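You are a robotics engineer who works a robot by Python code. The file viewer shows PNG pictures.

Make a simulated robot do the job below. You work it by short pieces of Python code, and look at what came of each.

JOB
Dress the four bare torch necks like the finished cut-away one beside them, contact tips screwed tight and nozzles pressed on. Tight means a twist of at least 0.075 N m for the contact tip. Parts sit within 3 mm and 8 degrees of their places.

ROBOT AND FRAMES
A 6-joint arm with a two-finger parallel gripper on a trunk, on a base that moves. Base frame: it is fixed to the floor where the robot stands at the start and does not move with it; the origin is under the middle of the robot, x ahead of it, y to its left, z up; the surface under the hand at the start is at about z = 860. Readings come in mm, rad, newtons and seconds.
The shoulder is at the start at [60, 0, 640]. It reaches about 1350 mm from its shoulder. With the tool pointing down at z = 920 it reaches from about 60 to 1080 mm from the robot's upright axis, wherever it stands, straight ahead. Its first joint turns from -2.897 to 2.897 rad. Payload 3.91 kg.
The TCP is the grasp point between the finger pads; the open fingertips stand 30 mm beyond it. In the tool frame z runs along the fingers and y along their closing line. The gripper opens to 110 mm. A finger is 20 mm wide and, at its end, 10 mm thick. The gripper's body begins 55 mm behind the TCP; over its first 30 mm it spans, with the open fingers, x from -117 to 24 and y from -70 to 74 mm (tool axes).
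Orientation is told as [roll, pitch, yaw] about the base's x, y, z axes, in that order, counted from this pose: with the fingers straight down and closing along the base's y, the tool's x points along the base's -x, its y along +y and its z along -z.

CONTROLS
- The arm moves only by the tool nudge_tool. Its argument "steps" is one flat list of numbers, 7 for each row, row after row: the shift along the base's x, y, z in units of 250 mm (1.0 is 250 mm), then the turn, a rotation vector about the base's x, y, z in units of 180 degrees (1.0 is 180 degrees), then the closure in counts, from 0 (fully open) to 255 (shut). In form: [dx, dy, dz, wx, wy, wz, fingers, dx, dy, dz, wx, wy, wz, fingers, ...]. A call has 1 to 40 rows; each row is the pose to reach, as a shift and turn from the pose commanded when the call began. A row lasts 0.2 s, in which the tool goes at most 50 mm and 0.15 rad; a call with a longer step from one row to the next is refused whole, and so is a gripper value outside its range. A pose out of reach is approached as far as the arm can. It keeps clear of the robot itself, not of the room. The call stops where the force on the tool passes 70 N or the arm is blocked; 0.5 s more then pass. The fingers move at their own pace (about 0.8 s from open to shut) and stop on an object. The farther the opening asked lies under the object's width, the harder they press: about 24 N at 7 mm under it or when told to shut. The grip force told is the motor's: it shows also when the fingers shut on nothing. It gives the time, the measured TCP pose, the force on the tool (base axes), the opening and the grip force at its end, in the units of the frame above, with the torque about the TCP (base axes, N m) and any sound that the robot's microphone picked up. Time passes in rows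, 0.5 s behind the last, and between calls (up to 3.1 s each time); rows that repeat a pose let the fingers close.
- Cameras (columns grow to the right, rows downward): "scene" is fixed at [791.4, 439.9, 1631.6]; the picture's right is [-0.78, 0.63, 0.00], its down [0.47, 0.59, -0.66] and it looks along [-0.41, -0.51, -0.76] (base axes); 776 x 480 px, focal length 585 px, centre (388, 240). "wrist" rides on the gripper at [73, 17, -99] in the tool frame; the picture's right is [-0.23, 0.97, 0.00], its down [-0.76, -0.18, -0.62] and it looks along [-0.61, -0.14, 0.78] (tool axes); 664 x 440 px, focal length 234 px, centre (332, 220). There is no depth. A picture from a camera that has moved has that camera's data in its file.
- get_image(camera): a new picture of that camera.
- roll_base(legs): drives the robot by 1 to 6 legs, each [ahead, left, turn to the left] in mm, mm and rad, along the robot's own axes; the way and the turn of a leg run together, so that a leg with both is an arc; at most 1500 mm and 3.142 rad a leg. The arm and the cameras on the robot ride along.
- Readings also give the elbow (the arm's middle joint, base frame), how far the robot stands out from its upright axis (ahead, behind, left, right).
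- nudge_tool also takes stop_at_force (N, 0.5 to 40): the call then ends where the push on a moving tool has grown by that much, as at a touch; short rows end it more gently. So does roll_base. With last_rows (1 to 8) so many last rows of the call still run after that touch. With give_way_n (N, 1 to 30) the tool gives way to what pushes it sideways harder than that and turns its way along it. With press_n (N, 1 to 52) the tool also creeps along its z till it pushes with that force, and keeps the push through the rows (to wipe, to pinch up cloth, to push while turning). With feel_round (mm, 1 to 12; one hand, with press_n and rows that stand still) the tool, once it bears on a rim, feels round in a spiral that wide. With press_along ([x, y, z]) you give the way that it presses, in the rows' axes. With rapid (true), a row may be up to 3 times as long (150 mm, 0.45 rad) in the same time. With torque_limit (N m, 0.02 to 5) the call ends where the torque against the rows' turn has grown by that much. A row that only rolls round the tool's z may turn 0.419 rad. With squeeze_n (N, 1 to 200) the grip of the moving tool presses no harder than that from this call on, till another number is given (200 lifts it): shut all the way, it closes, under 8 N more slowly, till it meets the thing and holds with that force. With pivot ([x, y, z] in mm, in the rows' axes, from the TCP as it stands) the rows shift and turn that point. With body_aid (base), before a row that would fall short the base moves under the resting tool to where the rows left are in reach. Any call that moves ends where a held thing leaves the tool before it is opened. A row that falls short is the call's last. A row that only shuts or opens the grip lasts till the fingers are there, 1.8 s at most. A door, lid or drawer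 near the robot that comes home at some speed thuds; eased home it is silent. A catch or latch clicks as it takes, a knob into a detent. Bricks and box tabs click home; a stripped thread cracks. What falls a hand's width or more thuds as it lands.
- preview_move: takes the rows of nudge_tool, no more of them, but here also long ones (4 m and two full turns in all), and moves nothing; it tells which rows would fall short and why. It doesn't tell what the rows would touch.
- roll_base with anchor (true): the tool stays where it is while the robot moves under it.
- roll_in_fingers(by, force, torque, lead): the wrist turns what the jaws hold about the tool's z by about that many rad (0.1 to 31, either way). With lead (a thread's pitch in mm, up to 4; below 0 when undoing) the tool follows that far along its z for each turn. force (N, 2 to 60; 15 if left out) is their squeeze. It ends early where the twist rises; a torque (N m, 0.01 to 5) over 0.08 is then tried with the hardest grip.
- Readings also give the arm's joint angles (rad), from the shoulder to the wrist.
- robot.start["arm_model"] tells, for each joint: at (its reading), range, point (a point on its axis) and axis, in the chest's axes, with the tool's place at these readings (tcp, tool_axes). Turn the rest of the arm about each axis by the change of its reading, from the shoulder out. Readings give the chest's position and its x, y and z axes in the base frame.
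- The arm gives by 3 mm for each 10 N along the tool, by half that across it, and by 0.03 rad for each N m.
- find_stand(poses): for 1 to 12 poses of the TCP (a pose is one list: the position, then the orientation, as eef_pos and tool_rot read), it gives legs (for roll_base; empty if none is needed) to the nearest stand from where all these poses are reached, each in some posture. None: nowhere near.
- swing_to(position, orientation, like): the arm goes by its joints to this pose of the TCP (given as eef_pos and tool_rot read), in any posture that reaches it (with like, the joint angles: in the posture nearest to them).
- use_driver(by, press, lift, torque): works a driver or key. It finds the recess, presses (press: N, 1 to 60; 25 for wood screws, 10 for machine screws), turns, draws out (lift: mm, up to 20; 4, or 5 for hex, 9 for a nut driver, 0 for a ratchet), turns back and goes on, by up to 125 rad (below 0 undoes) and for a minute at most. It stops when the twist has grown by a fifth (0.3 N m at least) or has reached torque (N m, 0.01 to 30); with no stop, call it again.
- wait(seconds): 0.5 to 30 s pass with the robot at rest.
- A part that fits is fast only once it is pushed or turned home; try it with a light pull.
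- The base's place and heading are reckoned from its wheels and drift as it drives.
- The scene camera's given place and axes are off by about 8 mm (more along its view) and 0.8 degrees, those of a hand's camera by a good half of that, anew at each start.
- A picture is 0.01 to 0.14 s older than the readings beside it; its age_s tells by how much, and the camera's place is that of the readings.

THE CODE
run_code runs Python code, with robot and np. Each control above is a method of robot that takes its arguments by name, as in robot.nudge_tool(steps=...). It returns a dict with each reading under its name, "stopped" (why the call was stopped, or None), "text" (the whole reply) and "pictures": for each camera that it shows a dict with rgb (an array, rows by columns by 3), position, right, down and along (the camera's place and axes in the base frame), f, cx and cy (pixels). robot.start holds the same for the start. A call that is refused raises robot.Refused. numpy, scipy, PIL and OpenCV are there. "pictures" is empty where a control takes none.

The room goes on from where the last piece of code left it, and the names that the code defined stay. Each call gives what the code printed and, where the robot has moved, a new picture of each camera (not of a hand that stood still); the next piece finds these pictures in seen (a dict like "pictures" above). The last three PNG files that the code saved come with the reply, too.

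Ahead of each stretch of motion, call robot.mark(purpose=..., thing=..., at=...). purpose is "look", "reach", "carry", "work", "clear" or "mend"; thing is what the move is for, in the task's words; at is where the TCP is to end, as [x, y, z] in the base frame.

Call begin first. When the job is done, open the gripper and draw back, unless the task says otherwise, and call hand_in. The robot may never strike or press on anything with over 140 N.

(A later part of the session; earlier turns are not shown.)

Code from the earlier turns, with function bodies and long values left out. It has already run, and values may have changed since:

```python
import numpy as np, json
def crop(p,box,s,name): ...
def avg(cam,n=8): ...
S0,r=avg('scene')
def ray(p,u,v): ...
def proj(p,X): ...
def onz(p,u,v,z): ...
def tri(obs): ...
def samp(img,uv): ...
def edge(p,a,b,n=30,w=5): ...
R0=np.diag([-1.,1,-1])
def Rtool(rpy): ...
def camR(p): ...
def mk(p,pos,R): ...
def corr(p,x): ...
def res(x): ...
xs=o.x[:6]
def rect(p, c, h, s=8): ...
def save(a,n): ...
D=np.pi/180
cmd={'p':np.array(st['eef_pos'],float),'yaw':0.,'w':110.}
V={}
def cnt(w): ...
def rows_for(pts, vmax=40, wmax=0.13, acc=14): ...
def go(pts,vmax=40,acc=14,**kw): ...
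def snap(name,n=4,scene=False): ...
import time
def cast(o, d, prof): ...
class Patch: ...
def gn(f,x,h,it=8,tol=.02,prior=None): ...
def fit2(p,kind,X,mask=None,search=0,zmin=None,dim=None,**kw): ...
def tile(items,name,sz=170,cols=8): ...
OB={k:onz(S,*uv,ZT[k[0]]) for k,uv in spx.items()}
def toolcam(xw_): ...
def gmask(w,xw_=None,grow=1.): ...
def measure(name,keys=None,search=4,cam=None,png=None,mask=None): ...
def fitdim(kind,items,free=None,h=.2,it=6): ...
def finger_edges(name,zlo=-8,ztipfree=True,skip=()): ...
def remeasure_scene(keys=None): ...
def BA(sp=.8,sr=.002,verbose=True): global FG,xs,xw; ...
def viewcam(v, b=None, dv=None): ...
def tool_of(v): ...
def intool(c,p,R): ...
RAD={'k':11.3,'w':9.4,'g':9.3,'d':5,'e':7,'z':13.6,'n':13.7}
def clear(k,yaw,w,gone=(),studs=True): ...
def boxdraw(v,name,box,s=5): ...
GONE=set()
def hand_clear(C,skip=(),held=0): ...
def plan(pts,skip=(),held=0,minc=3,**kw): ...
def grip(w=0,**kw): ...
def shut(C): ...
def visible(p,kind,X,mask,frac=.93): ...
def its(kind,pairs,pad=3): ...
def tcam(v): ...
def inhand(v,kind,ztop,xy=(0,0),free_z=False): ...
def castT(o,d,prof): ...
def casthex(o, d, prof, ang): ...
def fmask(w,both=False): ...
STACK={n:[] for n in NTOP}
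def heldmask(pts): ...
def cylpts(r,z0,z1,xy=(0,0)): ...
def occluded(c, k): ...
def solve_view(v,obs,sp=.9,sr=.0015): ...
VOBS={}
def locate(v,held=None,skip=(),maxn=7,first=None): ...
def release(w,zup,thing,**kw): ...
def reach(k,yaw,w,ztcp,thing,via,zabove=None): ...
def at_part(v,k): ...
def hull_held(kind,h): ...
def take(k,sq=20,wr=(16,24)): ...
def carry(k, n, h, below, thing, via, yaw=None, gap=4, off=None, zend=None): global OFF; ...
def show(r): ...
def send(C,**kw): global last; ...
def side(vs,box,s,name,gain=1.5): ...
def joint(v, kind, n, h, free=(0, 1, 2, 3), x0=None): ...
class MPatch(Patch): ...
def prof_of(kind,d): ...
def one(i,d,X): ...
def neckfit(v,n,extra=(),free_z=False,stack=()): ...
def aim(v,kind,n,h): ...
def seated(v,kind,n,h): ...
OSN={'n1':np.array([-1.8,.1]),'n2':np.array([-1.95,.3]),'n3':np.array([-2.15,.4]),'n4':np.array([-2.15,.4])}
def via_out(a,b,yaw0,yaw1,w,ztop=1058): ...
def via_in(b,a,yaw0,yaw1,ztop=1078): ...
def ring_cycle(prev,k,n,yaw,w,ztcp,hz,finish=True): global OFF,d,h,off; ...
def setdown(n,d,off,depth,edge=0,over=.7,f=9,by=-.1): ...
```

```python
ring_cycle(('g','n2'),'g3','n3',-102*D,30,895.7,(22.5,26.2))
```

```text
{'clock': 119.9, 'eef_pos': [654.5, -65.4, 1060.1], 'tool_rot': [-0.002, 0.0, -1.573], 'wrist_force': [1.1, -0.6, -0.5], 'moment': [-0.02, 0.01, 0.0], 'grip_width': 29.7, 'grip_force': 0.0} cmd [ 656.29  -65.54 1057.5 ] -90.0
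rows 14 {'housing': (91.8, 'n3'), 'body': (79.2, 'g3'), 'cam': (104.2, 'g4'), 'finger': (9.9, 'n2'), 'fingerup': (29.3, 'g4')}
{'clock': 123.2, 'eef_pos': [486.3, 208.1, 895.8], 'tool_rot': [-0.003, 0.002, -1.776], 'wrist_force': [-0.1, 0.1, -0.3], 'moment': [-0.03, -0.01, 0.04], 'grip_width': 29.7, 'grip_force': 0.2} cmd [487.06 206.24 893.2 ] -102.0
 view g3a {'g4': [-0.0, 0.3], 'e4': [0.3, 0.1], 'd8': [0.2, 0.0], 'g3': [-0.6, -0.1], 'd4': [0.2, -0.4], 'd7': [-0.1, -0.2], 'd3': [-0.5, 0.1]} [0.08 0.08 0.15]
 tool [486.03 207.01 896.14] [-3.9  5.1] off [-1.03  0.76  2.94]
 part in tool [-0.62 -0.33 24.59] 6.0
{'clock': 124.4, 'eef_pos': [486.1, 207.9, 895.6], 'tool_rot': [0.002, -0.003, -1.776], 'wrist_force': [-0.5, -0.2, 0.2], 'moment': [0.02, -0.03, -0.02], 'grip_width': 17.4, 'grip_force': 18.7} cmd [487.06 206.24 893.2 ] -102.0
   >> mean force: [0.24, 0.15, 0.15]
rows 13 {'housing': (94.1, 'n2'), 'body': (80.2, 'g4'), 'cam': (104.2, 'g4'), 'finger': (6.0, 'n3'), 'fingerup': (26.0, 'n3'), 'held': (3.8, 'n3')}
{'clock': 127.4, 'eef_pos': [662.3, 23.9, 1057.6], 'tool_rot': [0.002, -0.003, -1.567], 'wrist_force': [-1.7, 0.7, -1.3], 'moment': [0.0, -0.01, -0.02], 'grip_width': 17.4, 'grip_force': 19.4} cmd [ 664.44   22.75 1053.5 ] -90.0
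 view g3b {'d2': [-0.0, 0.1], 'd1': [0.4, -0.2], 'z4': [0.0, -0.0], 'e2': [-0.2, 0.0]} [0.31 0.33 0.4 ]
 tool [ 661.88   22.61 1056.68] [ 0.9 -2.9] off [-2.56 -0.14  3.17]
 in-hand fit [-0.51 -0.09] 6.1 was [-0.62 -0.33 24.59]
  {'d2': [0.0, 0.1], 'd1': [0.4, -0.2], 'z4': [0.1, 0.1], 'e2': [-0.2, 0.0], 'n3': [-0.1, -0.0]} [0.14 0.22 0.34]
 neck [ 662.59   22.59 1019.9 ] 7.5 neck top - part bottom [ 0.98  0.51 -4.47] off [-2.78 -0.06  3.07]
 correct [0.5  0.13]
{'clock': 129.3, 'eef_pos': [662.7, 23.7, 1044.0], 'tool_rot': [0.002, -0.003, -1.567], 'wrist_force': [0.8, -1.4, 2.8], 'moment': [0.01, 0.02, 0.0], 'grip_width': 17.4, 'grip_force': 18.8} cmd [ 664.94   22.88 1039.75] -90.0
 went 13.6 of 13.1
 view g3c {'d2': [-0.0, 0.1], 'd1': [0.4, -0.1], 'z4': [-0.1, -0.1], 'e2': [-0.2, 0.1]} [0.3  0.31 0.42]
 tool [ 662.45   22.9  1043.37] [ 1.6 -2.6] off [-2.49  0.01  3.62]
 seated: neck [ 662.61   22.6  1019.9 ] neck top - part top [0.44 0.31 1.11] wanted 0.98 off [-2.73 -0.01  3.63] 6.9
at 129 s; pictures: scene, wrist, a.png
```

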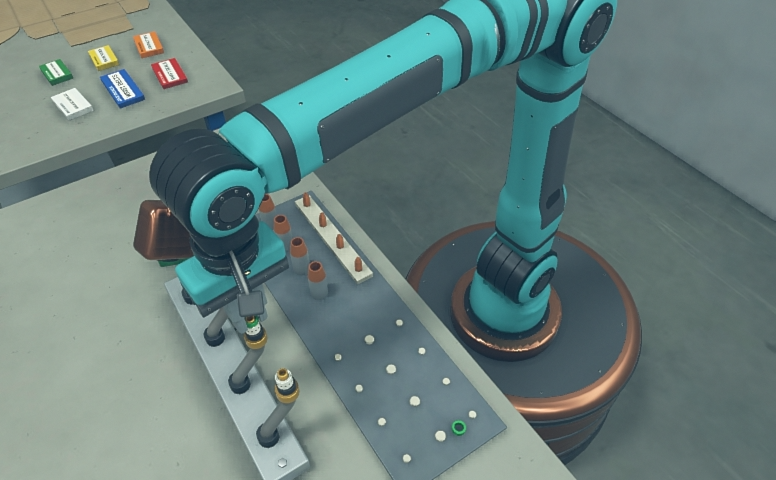

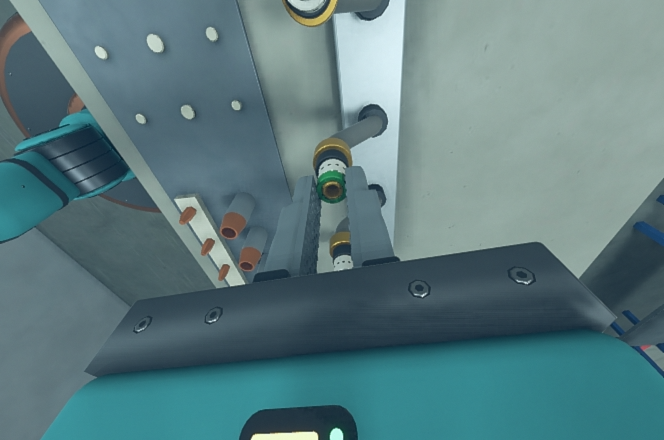

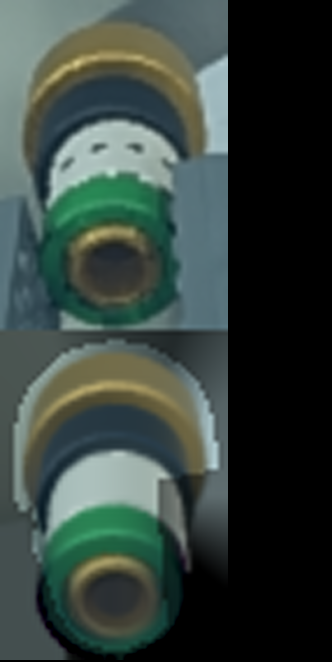

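```python
ring_cycle(('g','n3'),'g4','n4',-38*D,30,895.7,(22.5,26.2))
```

```text
{'clock': 130.8, 'eef_pos': [662.7, 23.2, 1058.9], 'tool_rot': [0.0, -0.003, -1.567], 'wrist_force': [0.4, -0.5, -0.8], 'moment': [-0.02, -0.02, 0.05], 'grip_width': 29.4, 'grip_force': 0.0} cmd [ 664.94   22.88 1057.5 ] -90.0
rows 13 {'housing': (60.8, 'n4'), 'body': (79.2, 'g4'), 'cam': (113.7, 'g4'), 'finger': (9.8, 'n3'), 'fingerup': (29.8, 'n3')}
{'clock': 134.5, 'eef_pos': [504.4, 250.6, 897.9], 'tool_rot': [-0.002, -0.003, -0.663], 'wrist_force': [0.0, 0.9, -0.1], 'moment': [0.03, 0.02, -0.03], 'grip_width': 29.4, 'grip_force': 0.0} cmd [505.38 249.29 893.2 ] -38.0
 view g4a {'d8': [0.3, 0.2], 'g4': [-0.1, -0.1], 'd7': [-0.4, -0.2], 'd6': [0.1, 0.0]} [0.12 0.18 0.31]
 tool [504.47 248.22 896.83] [-2.9  0.7] off [-0.91 -1.07  3.63]
 part in tool [ 1.55  0.72 25.28] 5.9
{'clock': 135.3, 'eef_pos': [505.3, 249.0, 897.3], 'tool_rot': [-0.004, -0.003, -0.663], 'wrist_force': [0.1, -0.5, 0.9], 'moment': [-0.02, 0.02, -0.01], 'grip_width': 17.9, 'grip_force': 18.3} cmd [505.38 249.29 893.2 ] -38.0
   >> mean force: [-0.06, 0.2, 0.15]
rows 13 {'housing': (66.0, 'n4'), 'body': (91.7, 'n4'), 'cam': (123.2, 'n4'), 'finger': (6.7, 'n4'), 'fingerup': (26.7, 'n4'), 'held': (3.8, 'n4')}
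{'clock': 138.5, 'eef_pos': [670.9, 109.6, 1056.6], 'tool_rot': [-0.001, -0.001, -1.571], 'wrist_force': [-0.1, 0.3, 0.8], 'moment': [-0.01, 0.02, -0.04], 'grip_width': 18.1, 'grip_force': 18.5} cmd [ 673.75  110.1  1054.19] -90.0
 view g4b {'d3': [-0.0, 0.1], 'd2': [0.0, 0.0], 'e3': [-0.1, -0.0], 'd1': [0.2, -0.2]} [0.37 0.34 0.55]
 tool [ 671.26  108.31 1056.82] [-2.6  2.2] off [-2.49 -1.79  2.63]
 in-hand fit [1.85 0.06] 6.3 was [ 1.55  0.72 25.28]
  {'d3': [0.1, 0.1], 'd2': [0.2, 0.1], 'e3': [-0.2, -0.0], 'd1': [0.3, -0.1], 'n4': [-0.2, -0.0]} [0.17 0.27 0.47]
 neck [ 671.49  111.89 1019.9 ] 7.3 neck top - part bottom [ 1.11  1.61 -3.64] off [-3.26 -1.72  2.24]
 correct [0.64 0.37]
{'clock': 140.4, 'eef_pos': [671.4, 110.1, 1044.7], 'tool_rot': [-0.003, 0.001, -1.571], 'wrist_force': [-2.5, 0.6, 1.0], 'moment': [0.0, 0.04, 0.02], 'grip_width': 18.1, 'grip_force': 18.6} cmd [ 674.39  110.47 1041.27] -90.0
 went 11.9 of 12.2
 view g4c {'d3': [0.1, 0.1], 'd2': [0.1, -0.1], 'e3': [-0.1, 0.1], 'd1': [-0.1, -0.2]} [0.35 0.33 0.55]
 tool [ 672.56  109.71 1044.77] [-4.4  3. ] off [-1.83 -0.77  3.5 ]
 seated: neck [ 671.48  111.93 1019.9 ] neck top - part top [-0.17  0.27  0.65] wanted 0.98 off [-2.59 -0.73  3.26] 7.0
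at 140 s; pictures: scene, wrist, a.png
```

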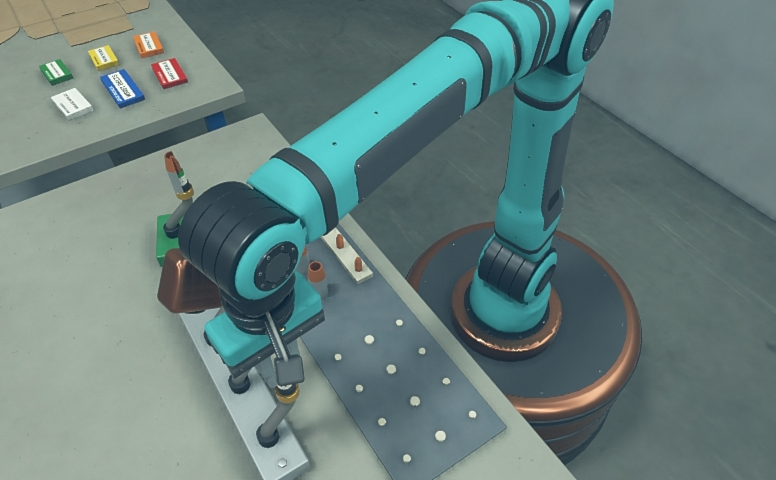

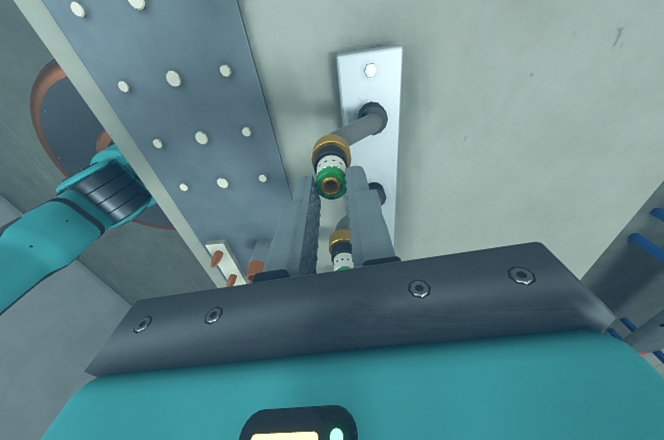

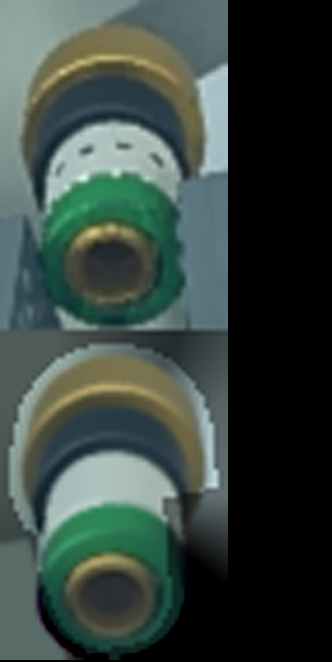

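```python
OB['n4'][:2]=[671.42,111.96]
crop(V['F'],(25,20,225,260),5,'a.png')
crop(V['w1c'],(40,35,110,80),16,'b.png')
cA=viewcam('A'); cF=viewcam('F'); Sx=corr(S0,xs)
pxA={'t1':(150+153/4.5,438/4.5),'t2':(150+340/4.5,357/4.5),'t3':(150+547/4.5,266/4.5),'t4':(150+772/4.5,164/4.5)}
pxS={'t1':(280+205/8,180+105/8),'t2':(280+337/8,180+266/8),'t3':(280+476/8,180+440/8),'t4':(280+626/8,180+624/8)}
TT={}
for k in pxA: TT[k],e=tri([(cA,*pxA[k]),(Sx,*pxS[k])]); print(k,TT[k].round(1),e)
print('rack corners',tri([(cA,150+869/4.5,200/4.5),(Sx,280+618/8,180+808/8)]),tri([(cA,150+833/4.5,53/4.5),(Sx,280+742/8,180+745/8)]))
```

```text
t1 [ 425.6 -228.7  902.2] [array([-0.1,  0.4]), array([0.3, 0.1])]
t2 [ 431.9 -169.3  902.6] [array([ 0. , -0.1]), array([-0., -0.])]
t3 [ 438.3 -109.9  902.1] [array([ 0. , -0.2]), array([-0.1, -0. ])]
t4 [444.1 -50.7 901.5] [array([ 0. , -0.3]), array([-0.2,  0. ])]
rack corners (array([461.27105658, -32.49147055, 873.23986015]), [array([ 0., -0.]), array([-0.,  0.])]) (array([431.50360906, -29.18563761, 873.13690208]), [array([-0. ,  0.3]), array([ 0.2, -0. ])])
at 140 s; pictures: a.png, b.png
```

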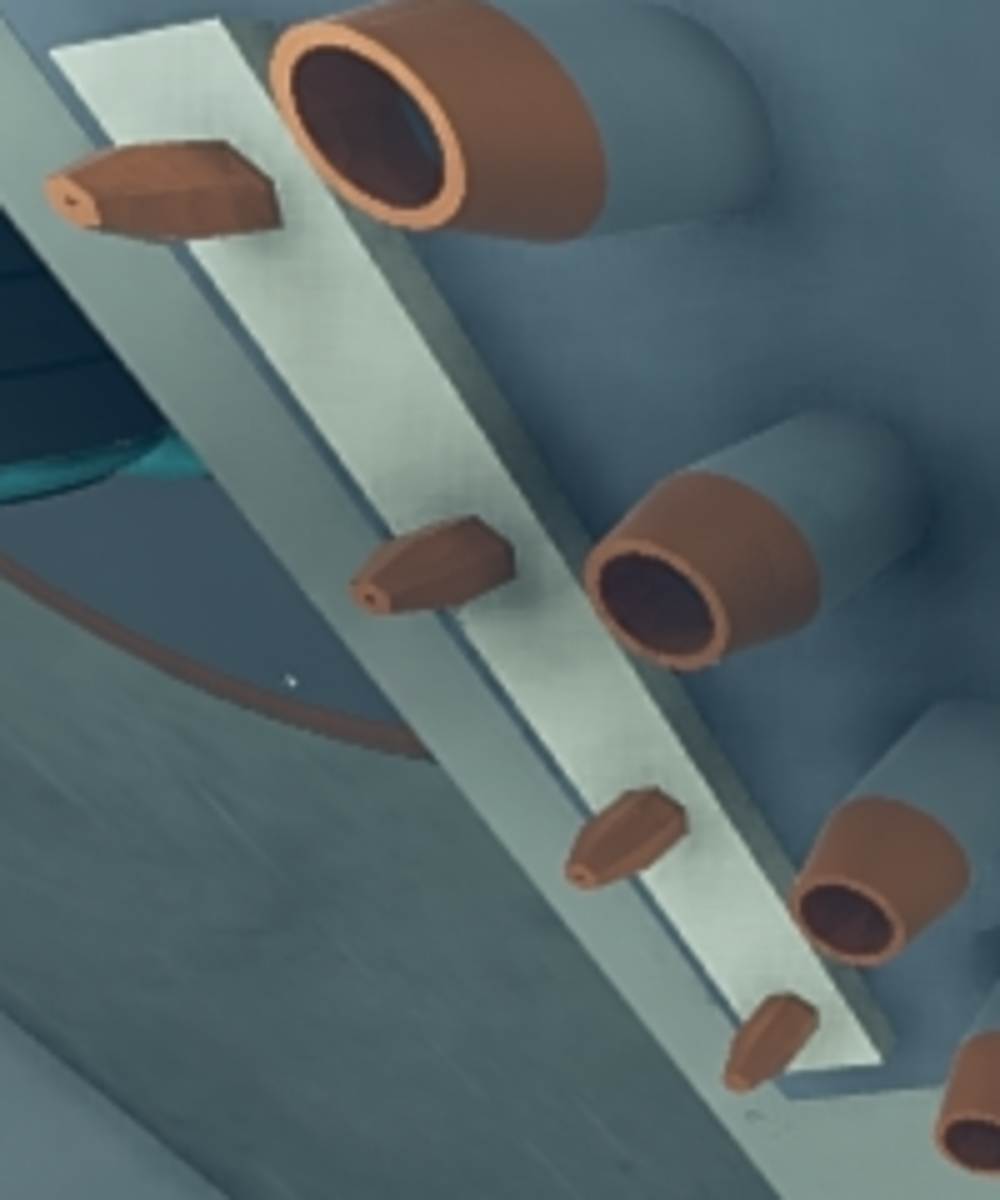

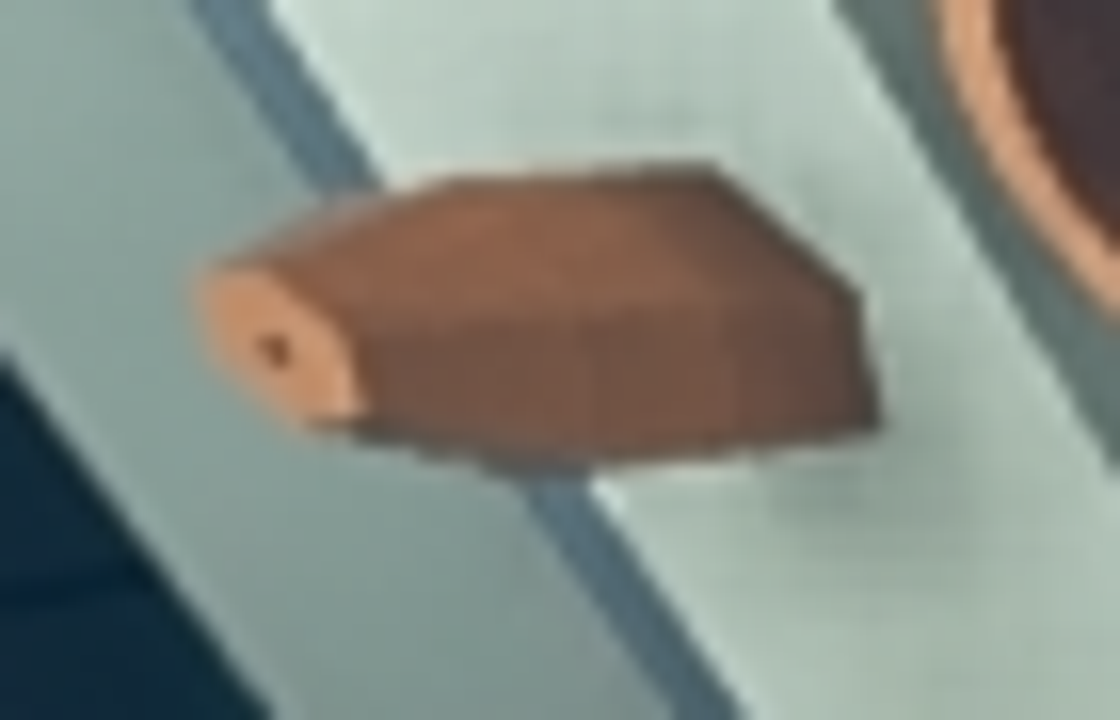

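```python
TD=[6.,3.,11.,29.]  # apothem, top apothem, cone length, length above rack
def tprof(d): return [(d[0],-d[3]),(d[0],-d[2]),(d[1],0)]
def tround(d): return [(d[0]*1.155,-d[3]),(d[0]*1.155,-d[2]),(d[1]*1.155,0)]
TA={}; TP={}
t=time.time()
for k in('t4','t3','t2','t1'):
    X=TT[k].copy(); X[2]=902.1; vs=['A','F','w1c','D','k2d']+(['B'] if k=='t4' else [])
    TP[k]=[MPatch(viewcam(v),X,tround(TD),pad=2.5,mask=gmask(V[v]['r']['grip_width'])) for v in vs]
    sc=[sum(np.sum(pa.res([(X,tprof(TD),None,a*D)],None)**2) for pa in TP[k][:3]) for a in range(0,60,6)]
    TA[k]=int(np.argmin(sc))*6*D; TT[k]=X
    print(k,np.round(np.array(sc)/min(sc),2),round(time.time()-t))
def tres(k,X,a,d): return np.concatenate([pa.res([(X,tprof(d),None,a)],None) for pa in TP[k]])
x,e=gn(lambda x:tres('t4',x[:3],x[3]/5,x[4:]),np.r_[TT['t4'],TA['t4']*5,TD],.25,it=5); print(x.round(2),e,round(time.time()-t))
TD=list(x[4:]); TT['t4']=x[:3]; TA['t4']=x[3]/5
for k in('t3','t2','t1'):
    y,e=gn(lambda y:tres(k,np.r_[y[:2],x[2]],y[2]/5,TD),np.r_[TT[k][:2],TA[k]*5],.25,it=5); TT[k]=np.r_[y[:2],x[2]]; TA[k]=y[2]/5
for k in TT: print(k,TT[k].round(2),round(TA[k]/D%60,1))
tile([(pa,[(TT[k],tprof(TD),None,TA[k])],None) for k in TT for pa in TP[k][:4]],'a.png',sz=170,cols=8)
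```

```text
t4 [1.49 1.38 1.23 1.08 1.   1.06 1.26 1.42 1.51 1.54] 2
t3 [1.51 1.36 1.17 1.02 1.   1.14 1.34 1.44 1.56 1.58] 2
t2 [1.13 1.09 1.04 1.   1.04 1.12 1.18 1.2  1.24 1.22] 3
t1 [1.05 1.01 1.   1.04 1.11 1.13 1.16 1.16 1.14 1.12] 4
[444.53 -50.74 901.78   2.05   6.21   3.05  13.24  27.89] 7.020226476744414 17
t1 [ 426.27 -229.66  901.78] 24.4
t2 [ 432.42 -169.98  901.78] 24.4
t3 [ 438.49 -110.3   901.78] 24.7
t4 [444.53 -50.74 901.78] 23.5
at 140 s; pictures: a.png
```

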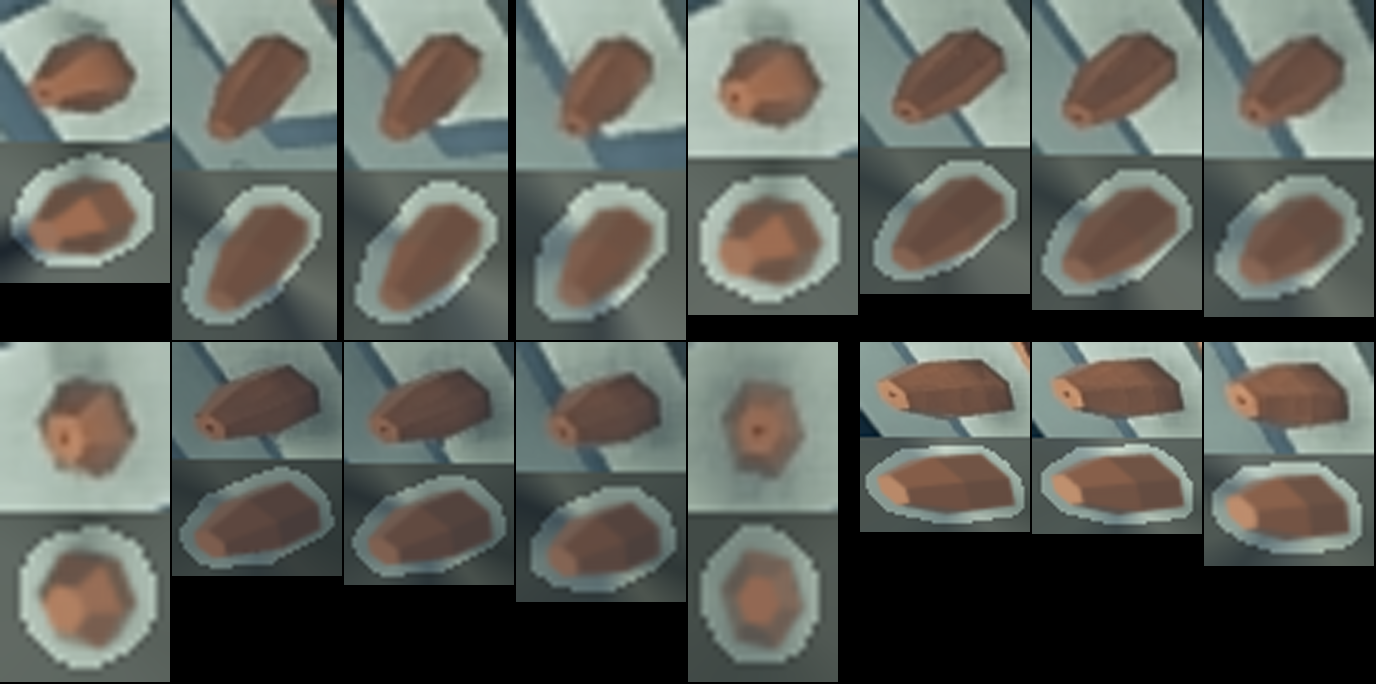

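```python
RAD['t']=7.2; TANG=24.3*D; YT=TANG-90*D
for k in TT: OB[k]=TT[k].copy()
def fit_tip(v,X,ang=TANG,free_z=False,free_a=False,extra=()):
    w=V[v]['r']['grip_width']; X=np.array(X,float)
    for it in range(2):
        pa=MPatch(viewcam(v),X,tround(TD),pad=3,mask=fmask(w)).fingers(w)
        def ob(y): return [(np.r_[y[:2],y[2] if free_z else X[2]],tprof(TD),None,y[-1]/5 if free_a else ang)]+list(extra)
        y0=np.r_[X[:2],[X[2]]*free_z,[ang*5]*free_a]; y,e=gn(lambda y:pa.res(ob(y),None),y0,.25); o=ob(y); mv=np.linalg.norm(o[0][0]-X); X=o[0][0]; ang=o[0][3]
        if mv<.8: break
    return X,ang,e,(pa,o,None)
def at_tip(v,k):
    snap(v,5); c=viewcam(v); X,a,e,i=fit_tip(v,OB[k]); first={k:proj(c,X)}; solve_view(v,first)
    m=gmask(V[v]['r']['grip_width'])
    for j in TT:
        if j!=k and j not in GONE:
            uv=proj(viewcam(v),cylpts(7.2,OB[j][2]-28,OB[j][2],OB[j][:2])).astype(int)
            if uv.min()>2 and uv[:,0].max()<660 and uv[:,1].max()<430 and not m[uv[:,1],uv[:,0]].any():
                X,a,e,_=fit_tip(v,OB[j]); first[j]=proj(viewcam(v),X)
    p_,R_=locate(v,first=first); X,a,e,i=fit_tip(v,OB[k]); X2,a2,e2,i2=fit_tip(v,OB[k],free_z=True,free_a=True)
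    hh=R_.T@(X-p_); print(' tip in tool',hh.round(2),round(e,1),'free',(R_.T@(X2-p_)).round(2),round(a2/D,1)); tile([i,i2],'a.png',sz=300,cols=2); return hh
OFF=np.array([-1.8,0.,2.9])
release(26,1060,'green ring on the fourth torch neck')
reach('t4',YT,25,906.5,'contact tip for the fourth torch neck',via_out(OB['n4'],OB['t4'],cmd['yaw'],YT,25),zabove=942)
h=at_tip('t4a','t4')
crop(V['t4a'],(270,130,400,260),7,'b.png')
```

```text
{'clock': 141.7, 'eef_pos': [673.7, 109.6, 1059.1], 'tool_rot': [-0.003, -0.001, -1.571], 'wrist_force': [-0.4, -0.3, -0.4], 'moment': [-0.01, 0.0, 0.04], 'grip_width': 26.1, 'grip_force': 0.2} cmd [ 674.39  110.47 1057.1 ] -90.0
rows 13 {'housing': (32.9, 'z3'), 'body': (29.9, 'z4'), 'cam': (97.3, 't4'), 'finger': (9.6, 'n4'), 'fingerup': (29.5, 'n4')}
{'clock': 145.3, 'eef_pos': [445.3, -51.6, 906.3], 'tool_rot': [0.0, 0.001, -1.151], 'wrist_force': [0.7, -0.2, 0.6], 'moment': [0.01, 0.02, 0.04], 'grip_width': 26.1, 'grip_force': 0.0} cmd [446.33 -50.74 903.6 ] -65.7
 view t4a {'t4': [0.0, -0.0]} [0.14 0.52 0.74]
 tool [445.19 -51.9  907.39] [-1.3  1.5] off [-1.15 -1.16  3.79]
 tip in tool [ 1.31 -0.11  5.61] 4.7 free [ 1.13 -0.15  5.9 ] 23.3
at 145 s; pictures: scene, wrist, a.png, b.png
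```

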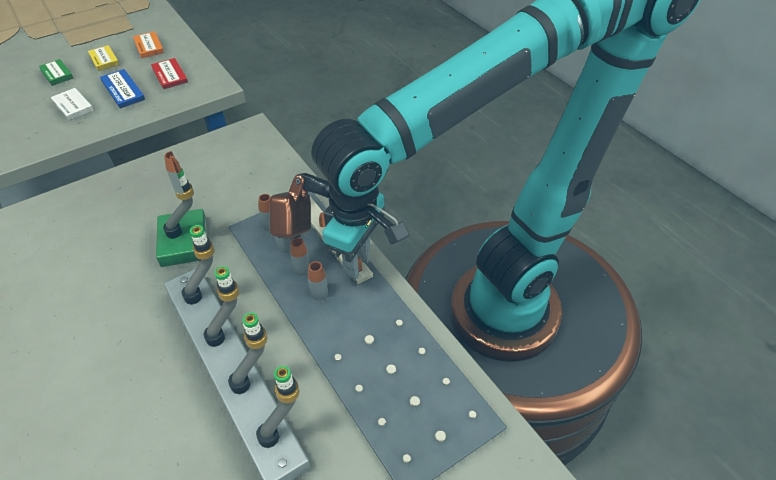

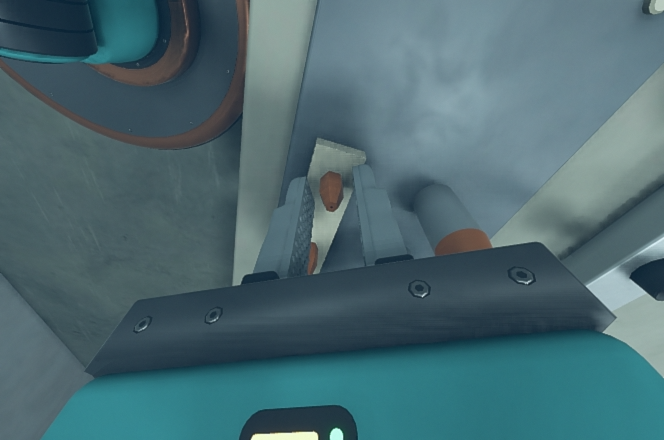

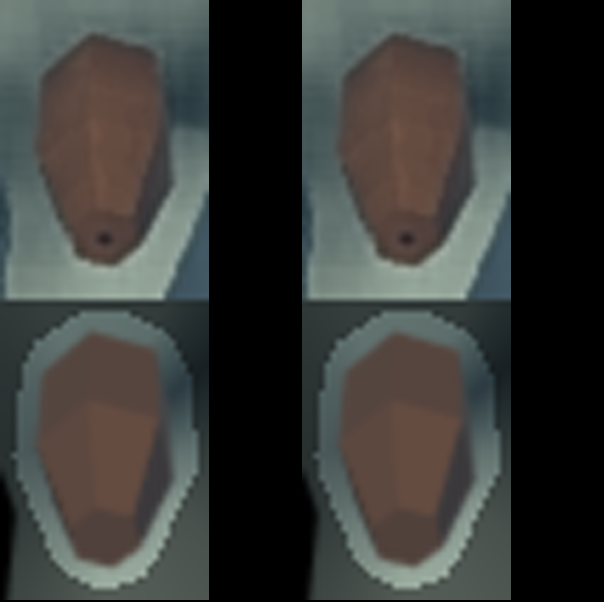

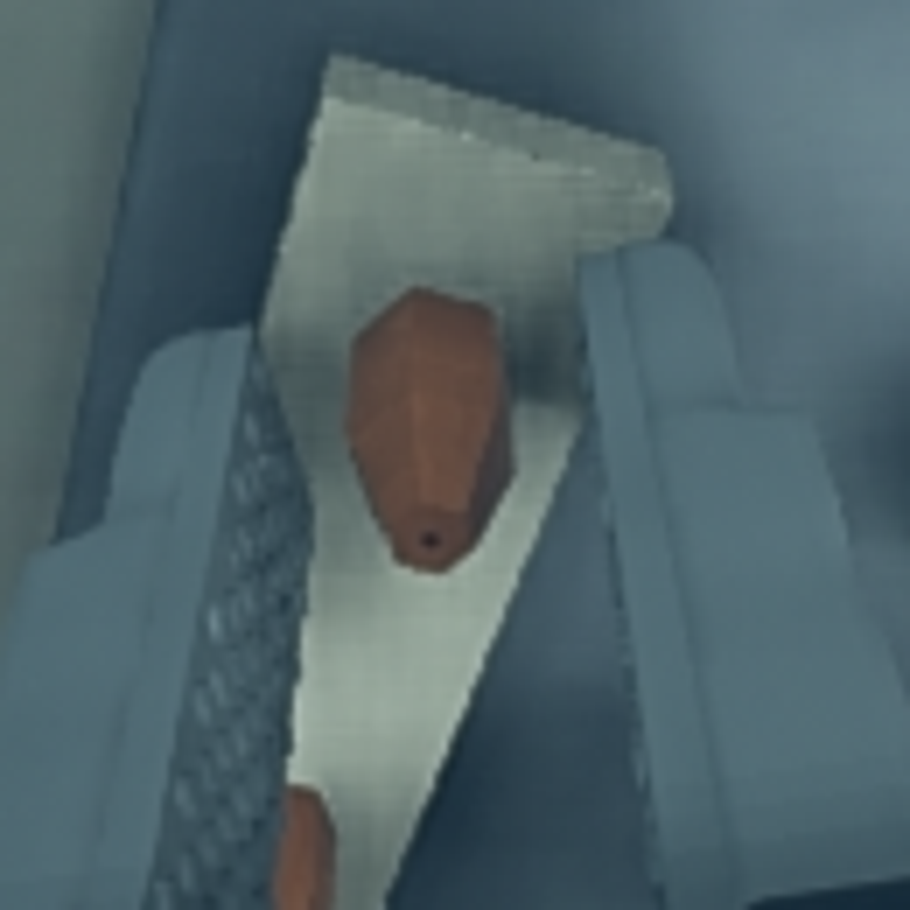

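```python
def take_tip(k,h,zwant=5.0,sq=22):
    R=Rtool([0,0,cmd['yaw']]); q=cmd['p']+R@[h[0],h[1]*.7,h[2]-zwant]
    r=send([[*q,cmd['yaw'],19],[*q,cmd['yaw'],19],[*q,cmd['yaw'],0]],squeeze_n=sq)
    assert 9<r['grip_width']<13.2 and r['grip_force']>5; GONE.add(k); return r
def tip_inhand(v,z,free_z=False,extra=()):
    p_,R_=tool_of(v); w=V[v]['r']['grip_width']; Rp=R_@R0; X=p_+R_@[0,0,z]
    pa=MPatch(viewcam(v),X,tround(TD),pad=3,mask=fmask(w)).fingers(w)
    def ob(y): return [(p_+R_@[y[0],y[1],y[2] if free_z else z],tprof(TD),Rp,np.pi/2)]+list(extra)
    y,e=gn(lambda y:pa.res(ob(y),None),[0,0]+[z]*free_z,.2); hh=np.r_[y[:2],y[2] if free_z else z]
    print(' tip in hand',hh.round(2),round(e,1)); return hh,(pa,ob(y),None)
h0=(h+[1.13,-.15,5.9])/2
take_tip('t4',h0)
snap('t4g',5); solve_view('t4g',{'t4':proj(viewcam('t4g'),fit_tip('t4g',OB['t4'])[0])})
hh,i1=tip_inhand('t4g',5.0); hz,i2=tip_inhand('t4g',5.0,True); tile([i1,i2],'a.png',sz=300,cols=2)
X=cmd['p']+OFF; N=OB['n4']; w=12.
robot.mark(purpose='carry',thing='contact tip into the fourth torch neck',at=[float(N[0]),float(N[1]),1060.])
OFF=np.array([-2.4,0.,2.8]); cmd['w']=w
ZH=1019.9+5+27.9+9.5+5
C=plan([(X[0],X[1],X[2]+22,YT,w),(470,-30,1020,-70*D,w),(600,65,ZH+18,-85*D,w),(N[0],N[1],ZH+12,-90*D,w),(N[0],N[1],ZH,-90*D,w)],held=13,skip=('t4',),vmax=40,acc=9)
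print(C[:4].round(1))
r=send(shut(C))
p=snap('t4b',8,True); crop(p,(285,125,385,235),9,'b.png'); crop(p['scene'],(245,310,325,420),9,'c.png')
```

```text
{'clock': 146.2, 'eef_pos': [445.7, -49.0, 906.3], 'tool_rot': [-0.001, 0.001, -1.151], 'wrist_force': [-0.8, 0.2, 0.6], 'moment': [0.0, -0.02, 0.0], 'grip_width': 12.8, 'grip_force': 23.8} cmd [445.75 -49.67 902.84] -65.7
   >> mean force: [-0.3, 0.01, -0.17]
 tip in hand [-1.32 -0.33  5.  ] 4.9
 tip in hand [-0.51 -0.13  3.92] 4.9
rows 14 {'housing': (32.1, 'z3'), 'body': (29.1, 'z4'), 'cam': (100.3, 'z4'), 'finger': (17.3, 'n4'), 'fingerup': (35.1, 'z4'), 'held': (4.3, 'n4')}
[[445.8 -49.7 909.1  -1.1  12. ]
 [446.3 -49.7 924.4  -1.1  12. ]
 [449.  -48.1 948.4  -1.2  12. ]
 [456.5 -42.4 980.2  -1.2  12. ]]
{'clock': 149.5, 'eef_pos': [672.2, 112.8, 1065.9], 'tool_rot': [0.001, 0.006, -1.565], 'wrist_force': [-0.3, 0.8, 0.8], 'moment': [0.01, 0.0, -0.02], 'grip_width': 12.8, 'grip_force': 23.6} cmd [ 673.82  111.96 1064.5 ] -90.0
at 149 s; pictures: scene, wrist, a.png, b.png, c.png
```

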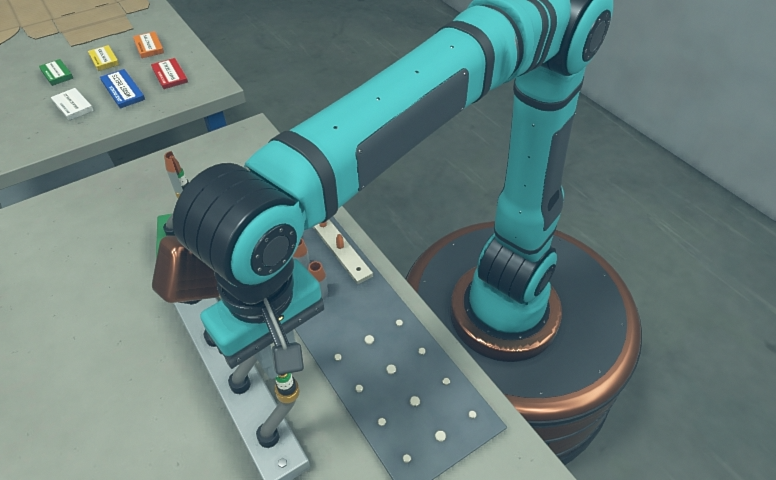

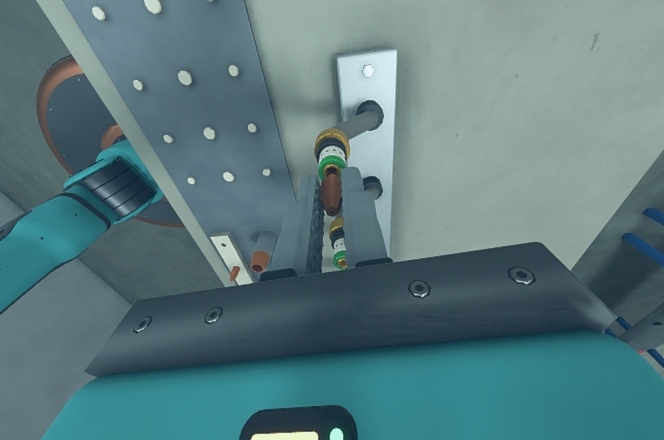

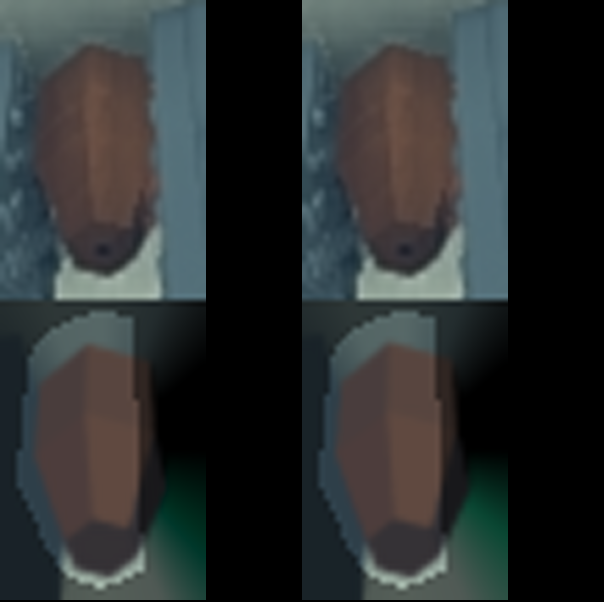

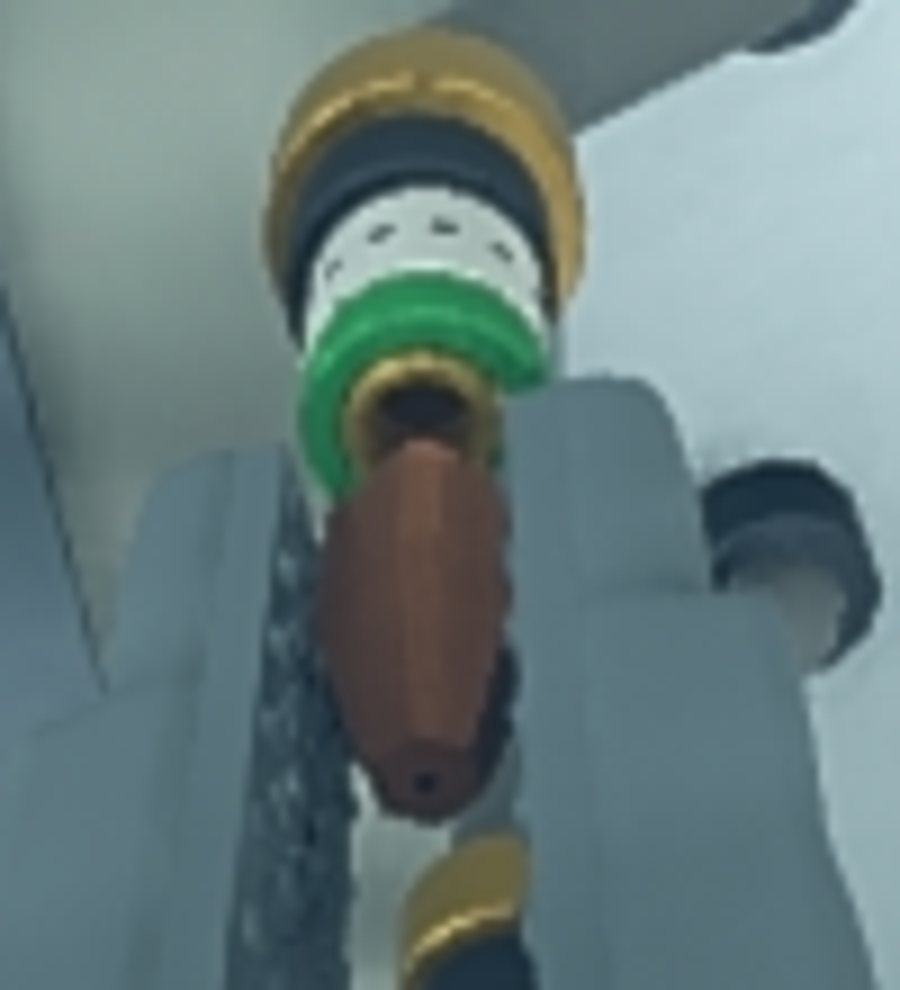

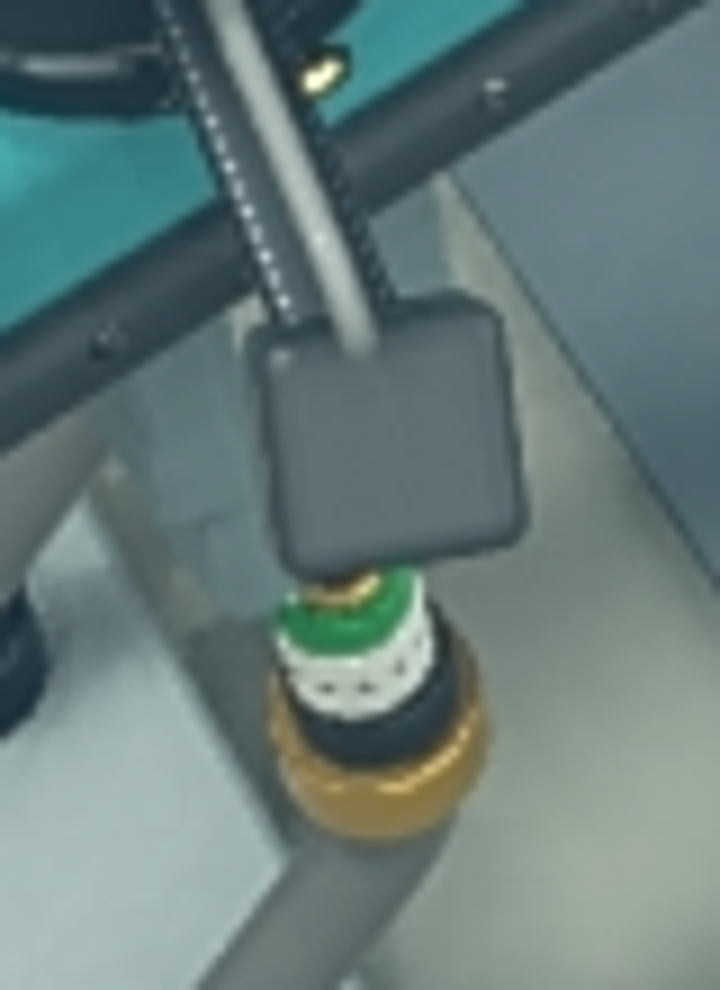

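```python
def aim_tip(v,n,z,do_snap=True,stub=(3.5,8.)):
    if do_snap: snap(v,6)
    held=cylpts(8.5,z-.5,z+38); p_,R_=locate(v,held=held,maxn=5); hh=np.array([0,0,z])
    for it in range(2):
        p_,R_=tool_of(v); Xt=p_+R_@hh
        ex=[(Xt,tprof(TD),R_@R0,np.pi/2),(Xt,[(0,-TD[3]-stub[1]),(stub[0],-TD[3]-stub[1]),(stub[0],-TD[3])],R_@R0,None)]
        X,e2,i2=neckfit(v,n,ex,stack=STACK[n])
        if it==0:
            hh,i1=tip_inhand(v,z,extra=i2[1][:-2]+ex[1:]); hz,_=tip_inhand(v,z,True,extra=i2[1][:-2]+ex[1:]); VOBS[v][n]=proj(viewcam(v),X); print(' ',*solve_view(v,VOBS[v]))
    b=p_+R_@(hh+[0,0,TD[3]]); d=X-b
    print(' neck',X.round(2),round(e2,1),'neck top - hex bottom',d.round(2),'neck in tool',(R_.T@(X-p_)).round(2),'off',(p_-cmd['p']).round(2),'tilt',(R_[:2,2]*1e3).round(1))
    tile([i1,i2],'a.png',sz=330,cols=2); return hh,d,p_-cmd['p']
h,d,off=aim_tip('t4b','n4',4.2,False)
side(['t4a','t4g','t4b'],(310,160,355,225),11,'b.png',1.5)
crop(V['t4b']['scene'],(345,255,375,285),20,'c.png')
```

```text
view t4b {'d3': [0.0, 0.1], 'd2': [-0.0, 0.1], 'e3': [-0.2, 0.1], 'd1': [0.2, -0.2], 'e2': [-0.0, -0.1]} [0.4  0.35 0.56]
 tool [ 672.31  111.69 1066.53] [-0.5  6.2] off [-1.51 -0.27  2.03]
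 tip in hand [-0.72 -0.17  4.2 ] 6.4
 tip in hand [-0.45 -0.06  3.87] 6.4
  {'d3': [0.1, 0.1], 'd2': [0.1, 0.1], 'e3': [-0.2, 0.0], 'd1': [0.3, -0.1], 'e2': [-0.0, -0.1], 'n4': [-0.1, -0.0]} [0.16 0.26 0.45]
 neck [ 671.45  111.94 1019.9 ] 7.6 neck top - hex bottom [ -0.19   0.73 -14.18] neck in tool [-0.07 -0.36 46.27] off [-2.04 -0.21  1.67] tilt [0.6 5.7]
at 149 s; pictures: a.png, b.png, c.png
```

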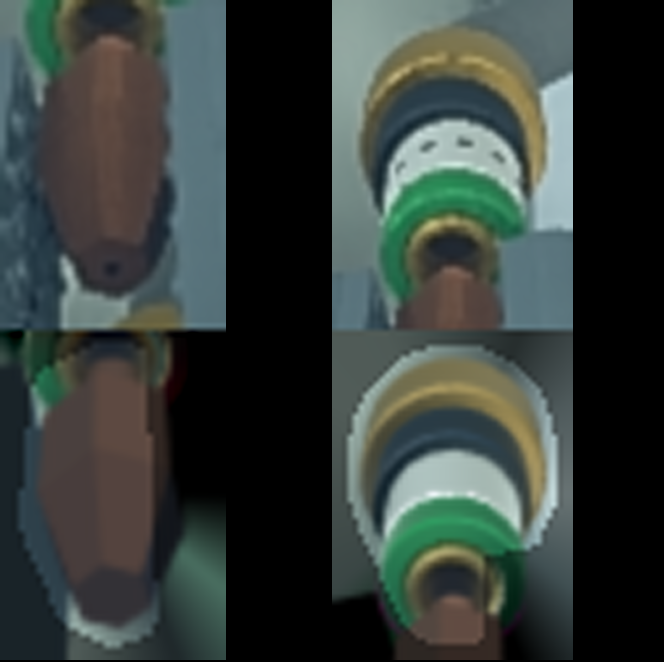

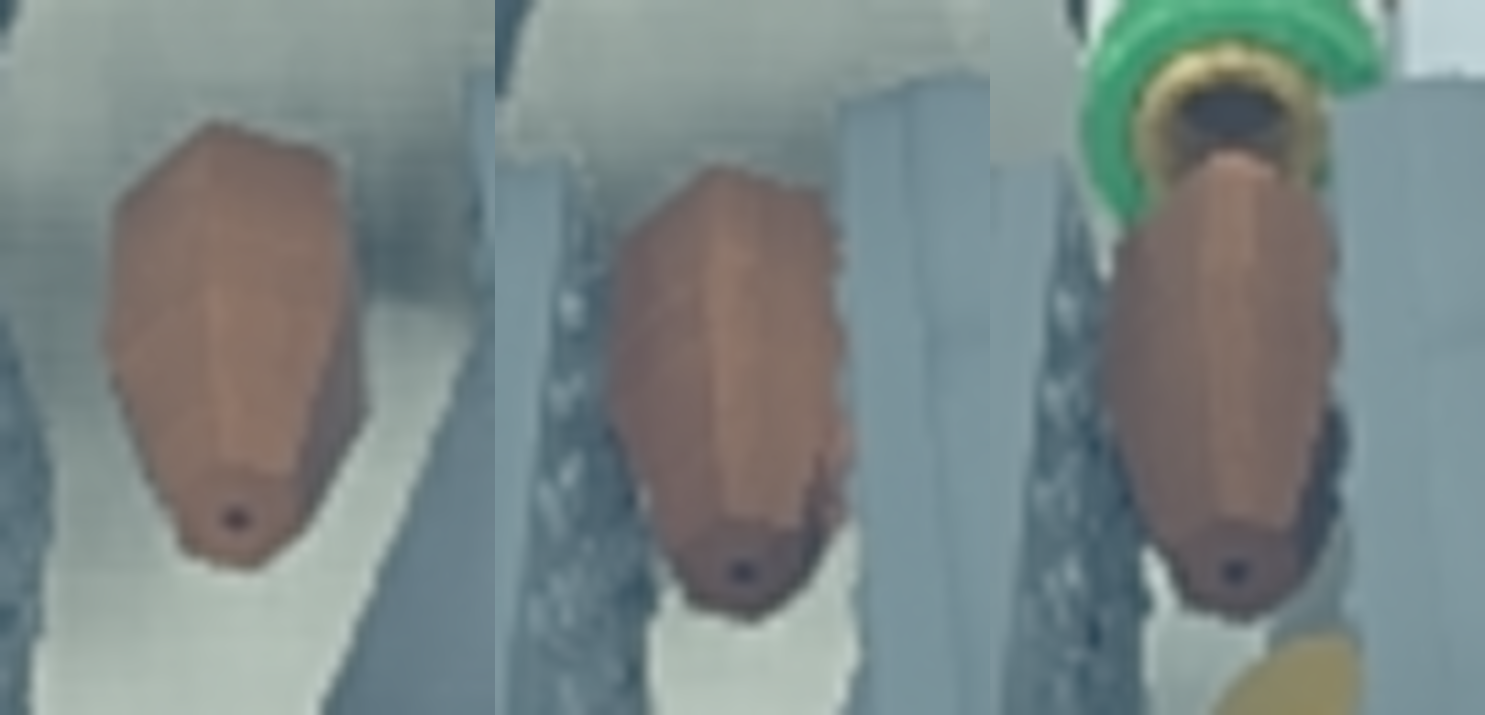

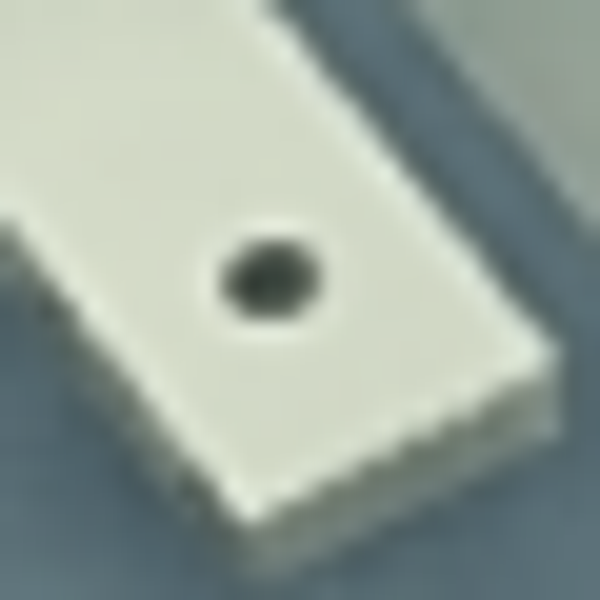

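```python
def enter_tip(n,d,off,maxgap=1.,f=4.):
    q=cmd['p'].copy(); gap=-d[2]; c=d[:2]+.4*(off[:2]-OSN[n]); print(' correct',c.round(2)); z0=last['eef_pos'][2]
    dz=[1,gap-10.5]+list(np.arange(gap-9,gap-maxgap+.01,1.))
    r=send([[q[0]+c[0],q[1]+c[1],q[2]-a,cmd['yaw'],0] for a in dz],stop_at_force=f)
    return q,r
def tip_state(v,n,h):
    snap(v,6); held=cylpts(8.5,h[2]-.5,h[2]+38); p_,R_=locate(v,held=held,maxn=5)
    for it in range(2):
        p_,R_=tool_of(v); Xt=p_+R_@h
        ex=[(Xt,tprof(TD),R_@R0,np.pi/2),(Xt,[(0,-TD[3]-8),(3.5,-TD[3]-8),(3.5,-TD[3])],R_@R0,None)]
        X,e2,i2=neckfit(v,n,ex,stack=STACK[n])
        if it==0: VOBS[v][n]=proj(viewcam(v),X); solve_view(v,VOBS[v])
    hh,i1=tip_inhand(v,h[2],extra=i2[1][:-2]+ex[1:])
    dd=X-(p_+R_@(h+[0,0,TD[3]])); print(' neck top - hex bottom',dd.round(2),'neck in tool',(R_.T@(X-p_)).round(2),'tool',p_.round(2),'off',(p_-cmd['p']).round(2))
    tile([i1,i2],'a.png',sz=330,cols=2); return dd,p_
h=np.array([-.6,-.1,4.0]); d=d+[0,-.1,-.2]
q,r=enter_tip('n4',d,off)
dd,p_=tip_state('t4c','n4',h)
```

```text
correct [-0.04  0.4 ]
{'clock': 151.7, 'eef_pos': [672.0, 112.9, 1057.5], 'tool_rot': [-0.001, 0.006, -1.567], 'wrist_force': [-1.7, 0.9, 0.3], 'moment': [0.0, 0.04, -0.01], 'grip_width': 12.8, 'grip_force': 24.6} cmd [ 673.78  112.36 1051.12] -90.0
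   >> stopped in row 8: the force on the tool changed by as much as was asked; the commanded pose now lies on the row's line, as far along as the tool got
 view t4c {'d3': [-0.0, 0.0], 'd2': [0.1, 0.1], 'e3': [-0.1, 0.1], 'd1': [0.1, -0.2], 'e2': [0.0, -0.0]} [0.38 0.33 0.52]
 tool [ 671.94  112.37 1057.17] [-2.3  5.6] off [-1.84  0.01  6.05]
 tip in hand [-0.42 -0.    4.  ] 6.0
 neck top - hex bottom [ 0.24 -0.1  -5.15] neck in tool [-0.72  0.14 37.04] tool [ 671.41  112.41 1056.94] off [-2.36  0.05  5.82]
at 152 s; pictures: scene, wrist, a.png
```

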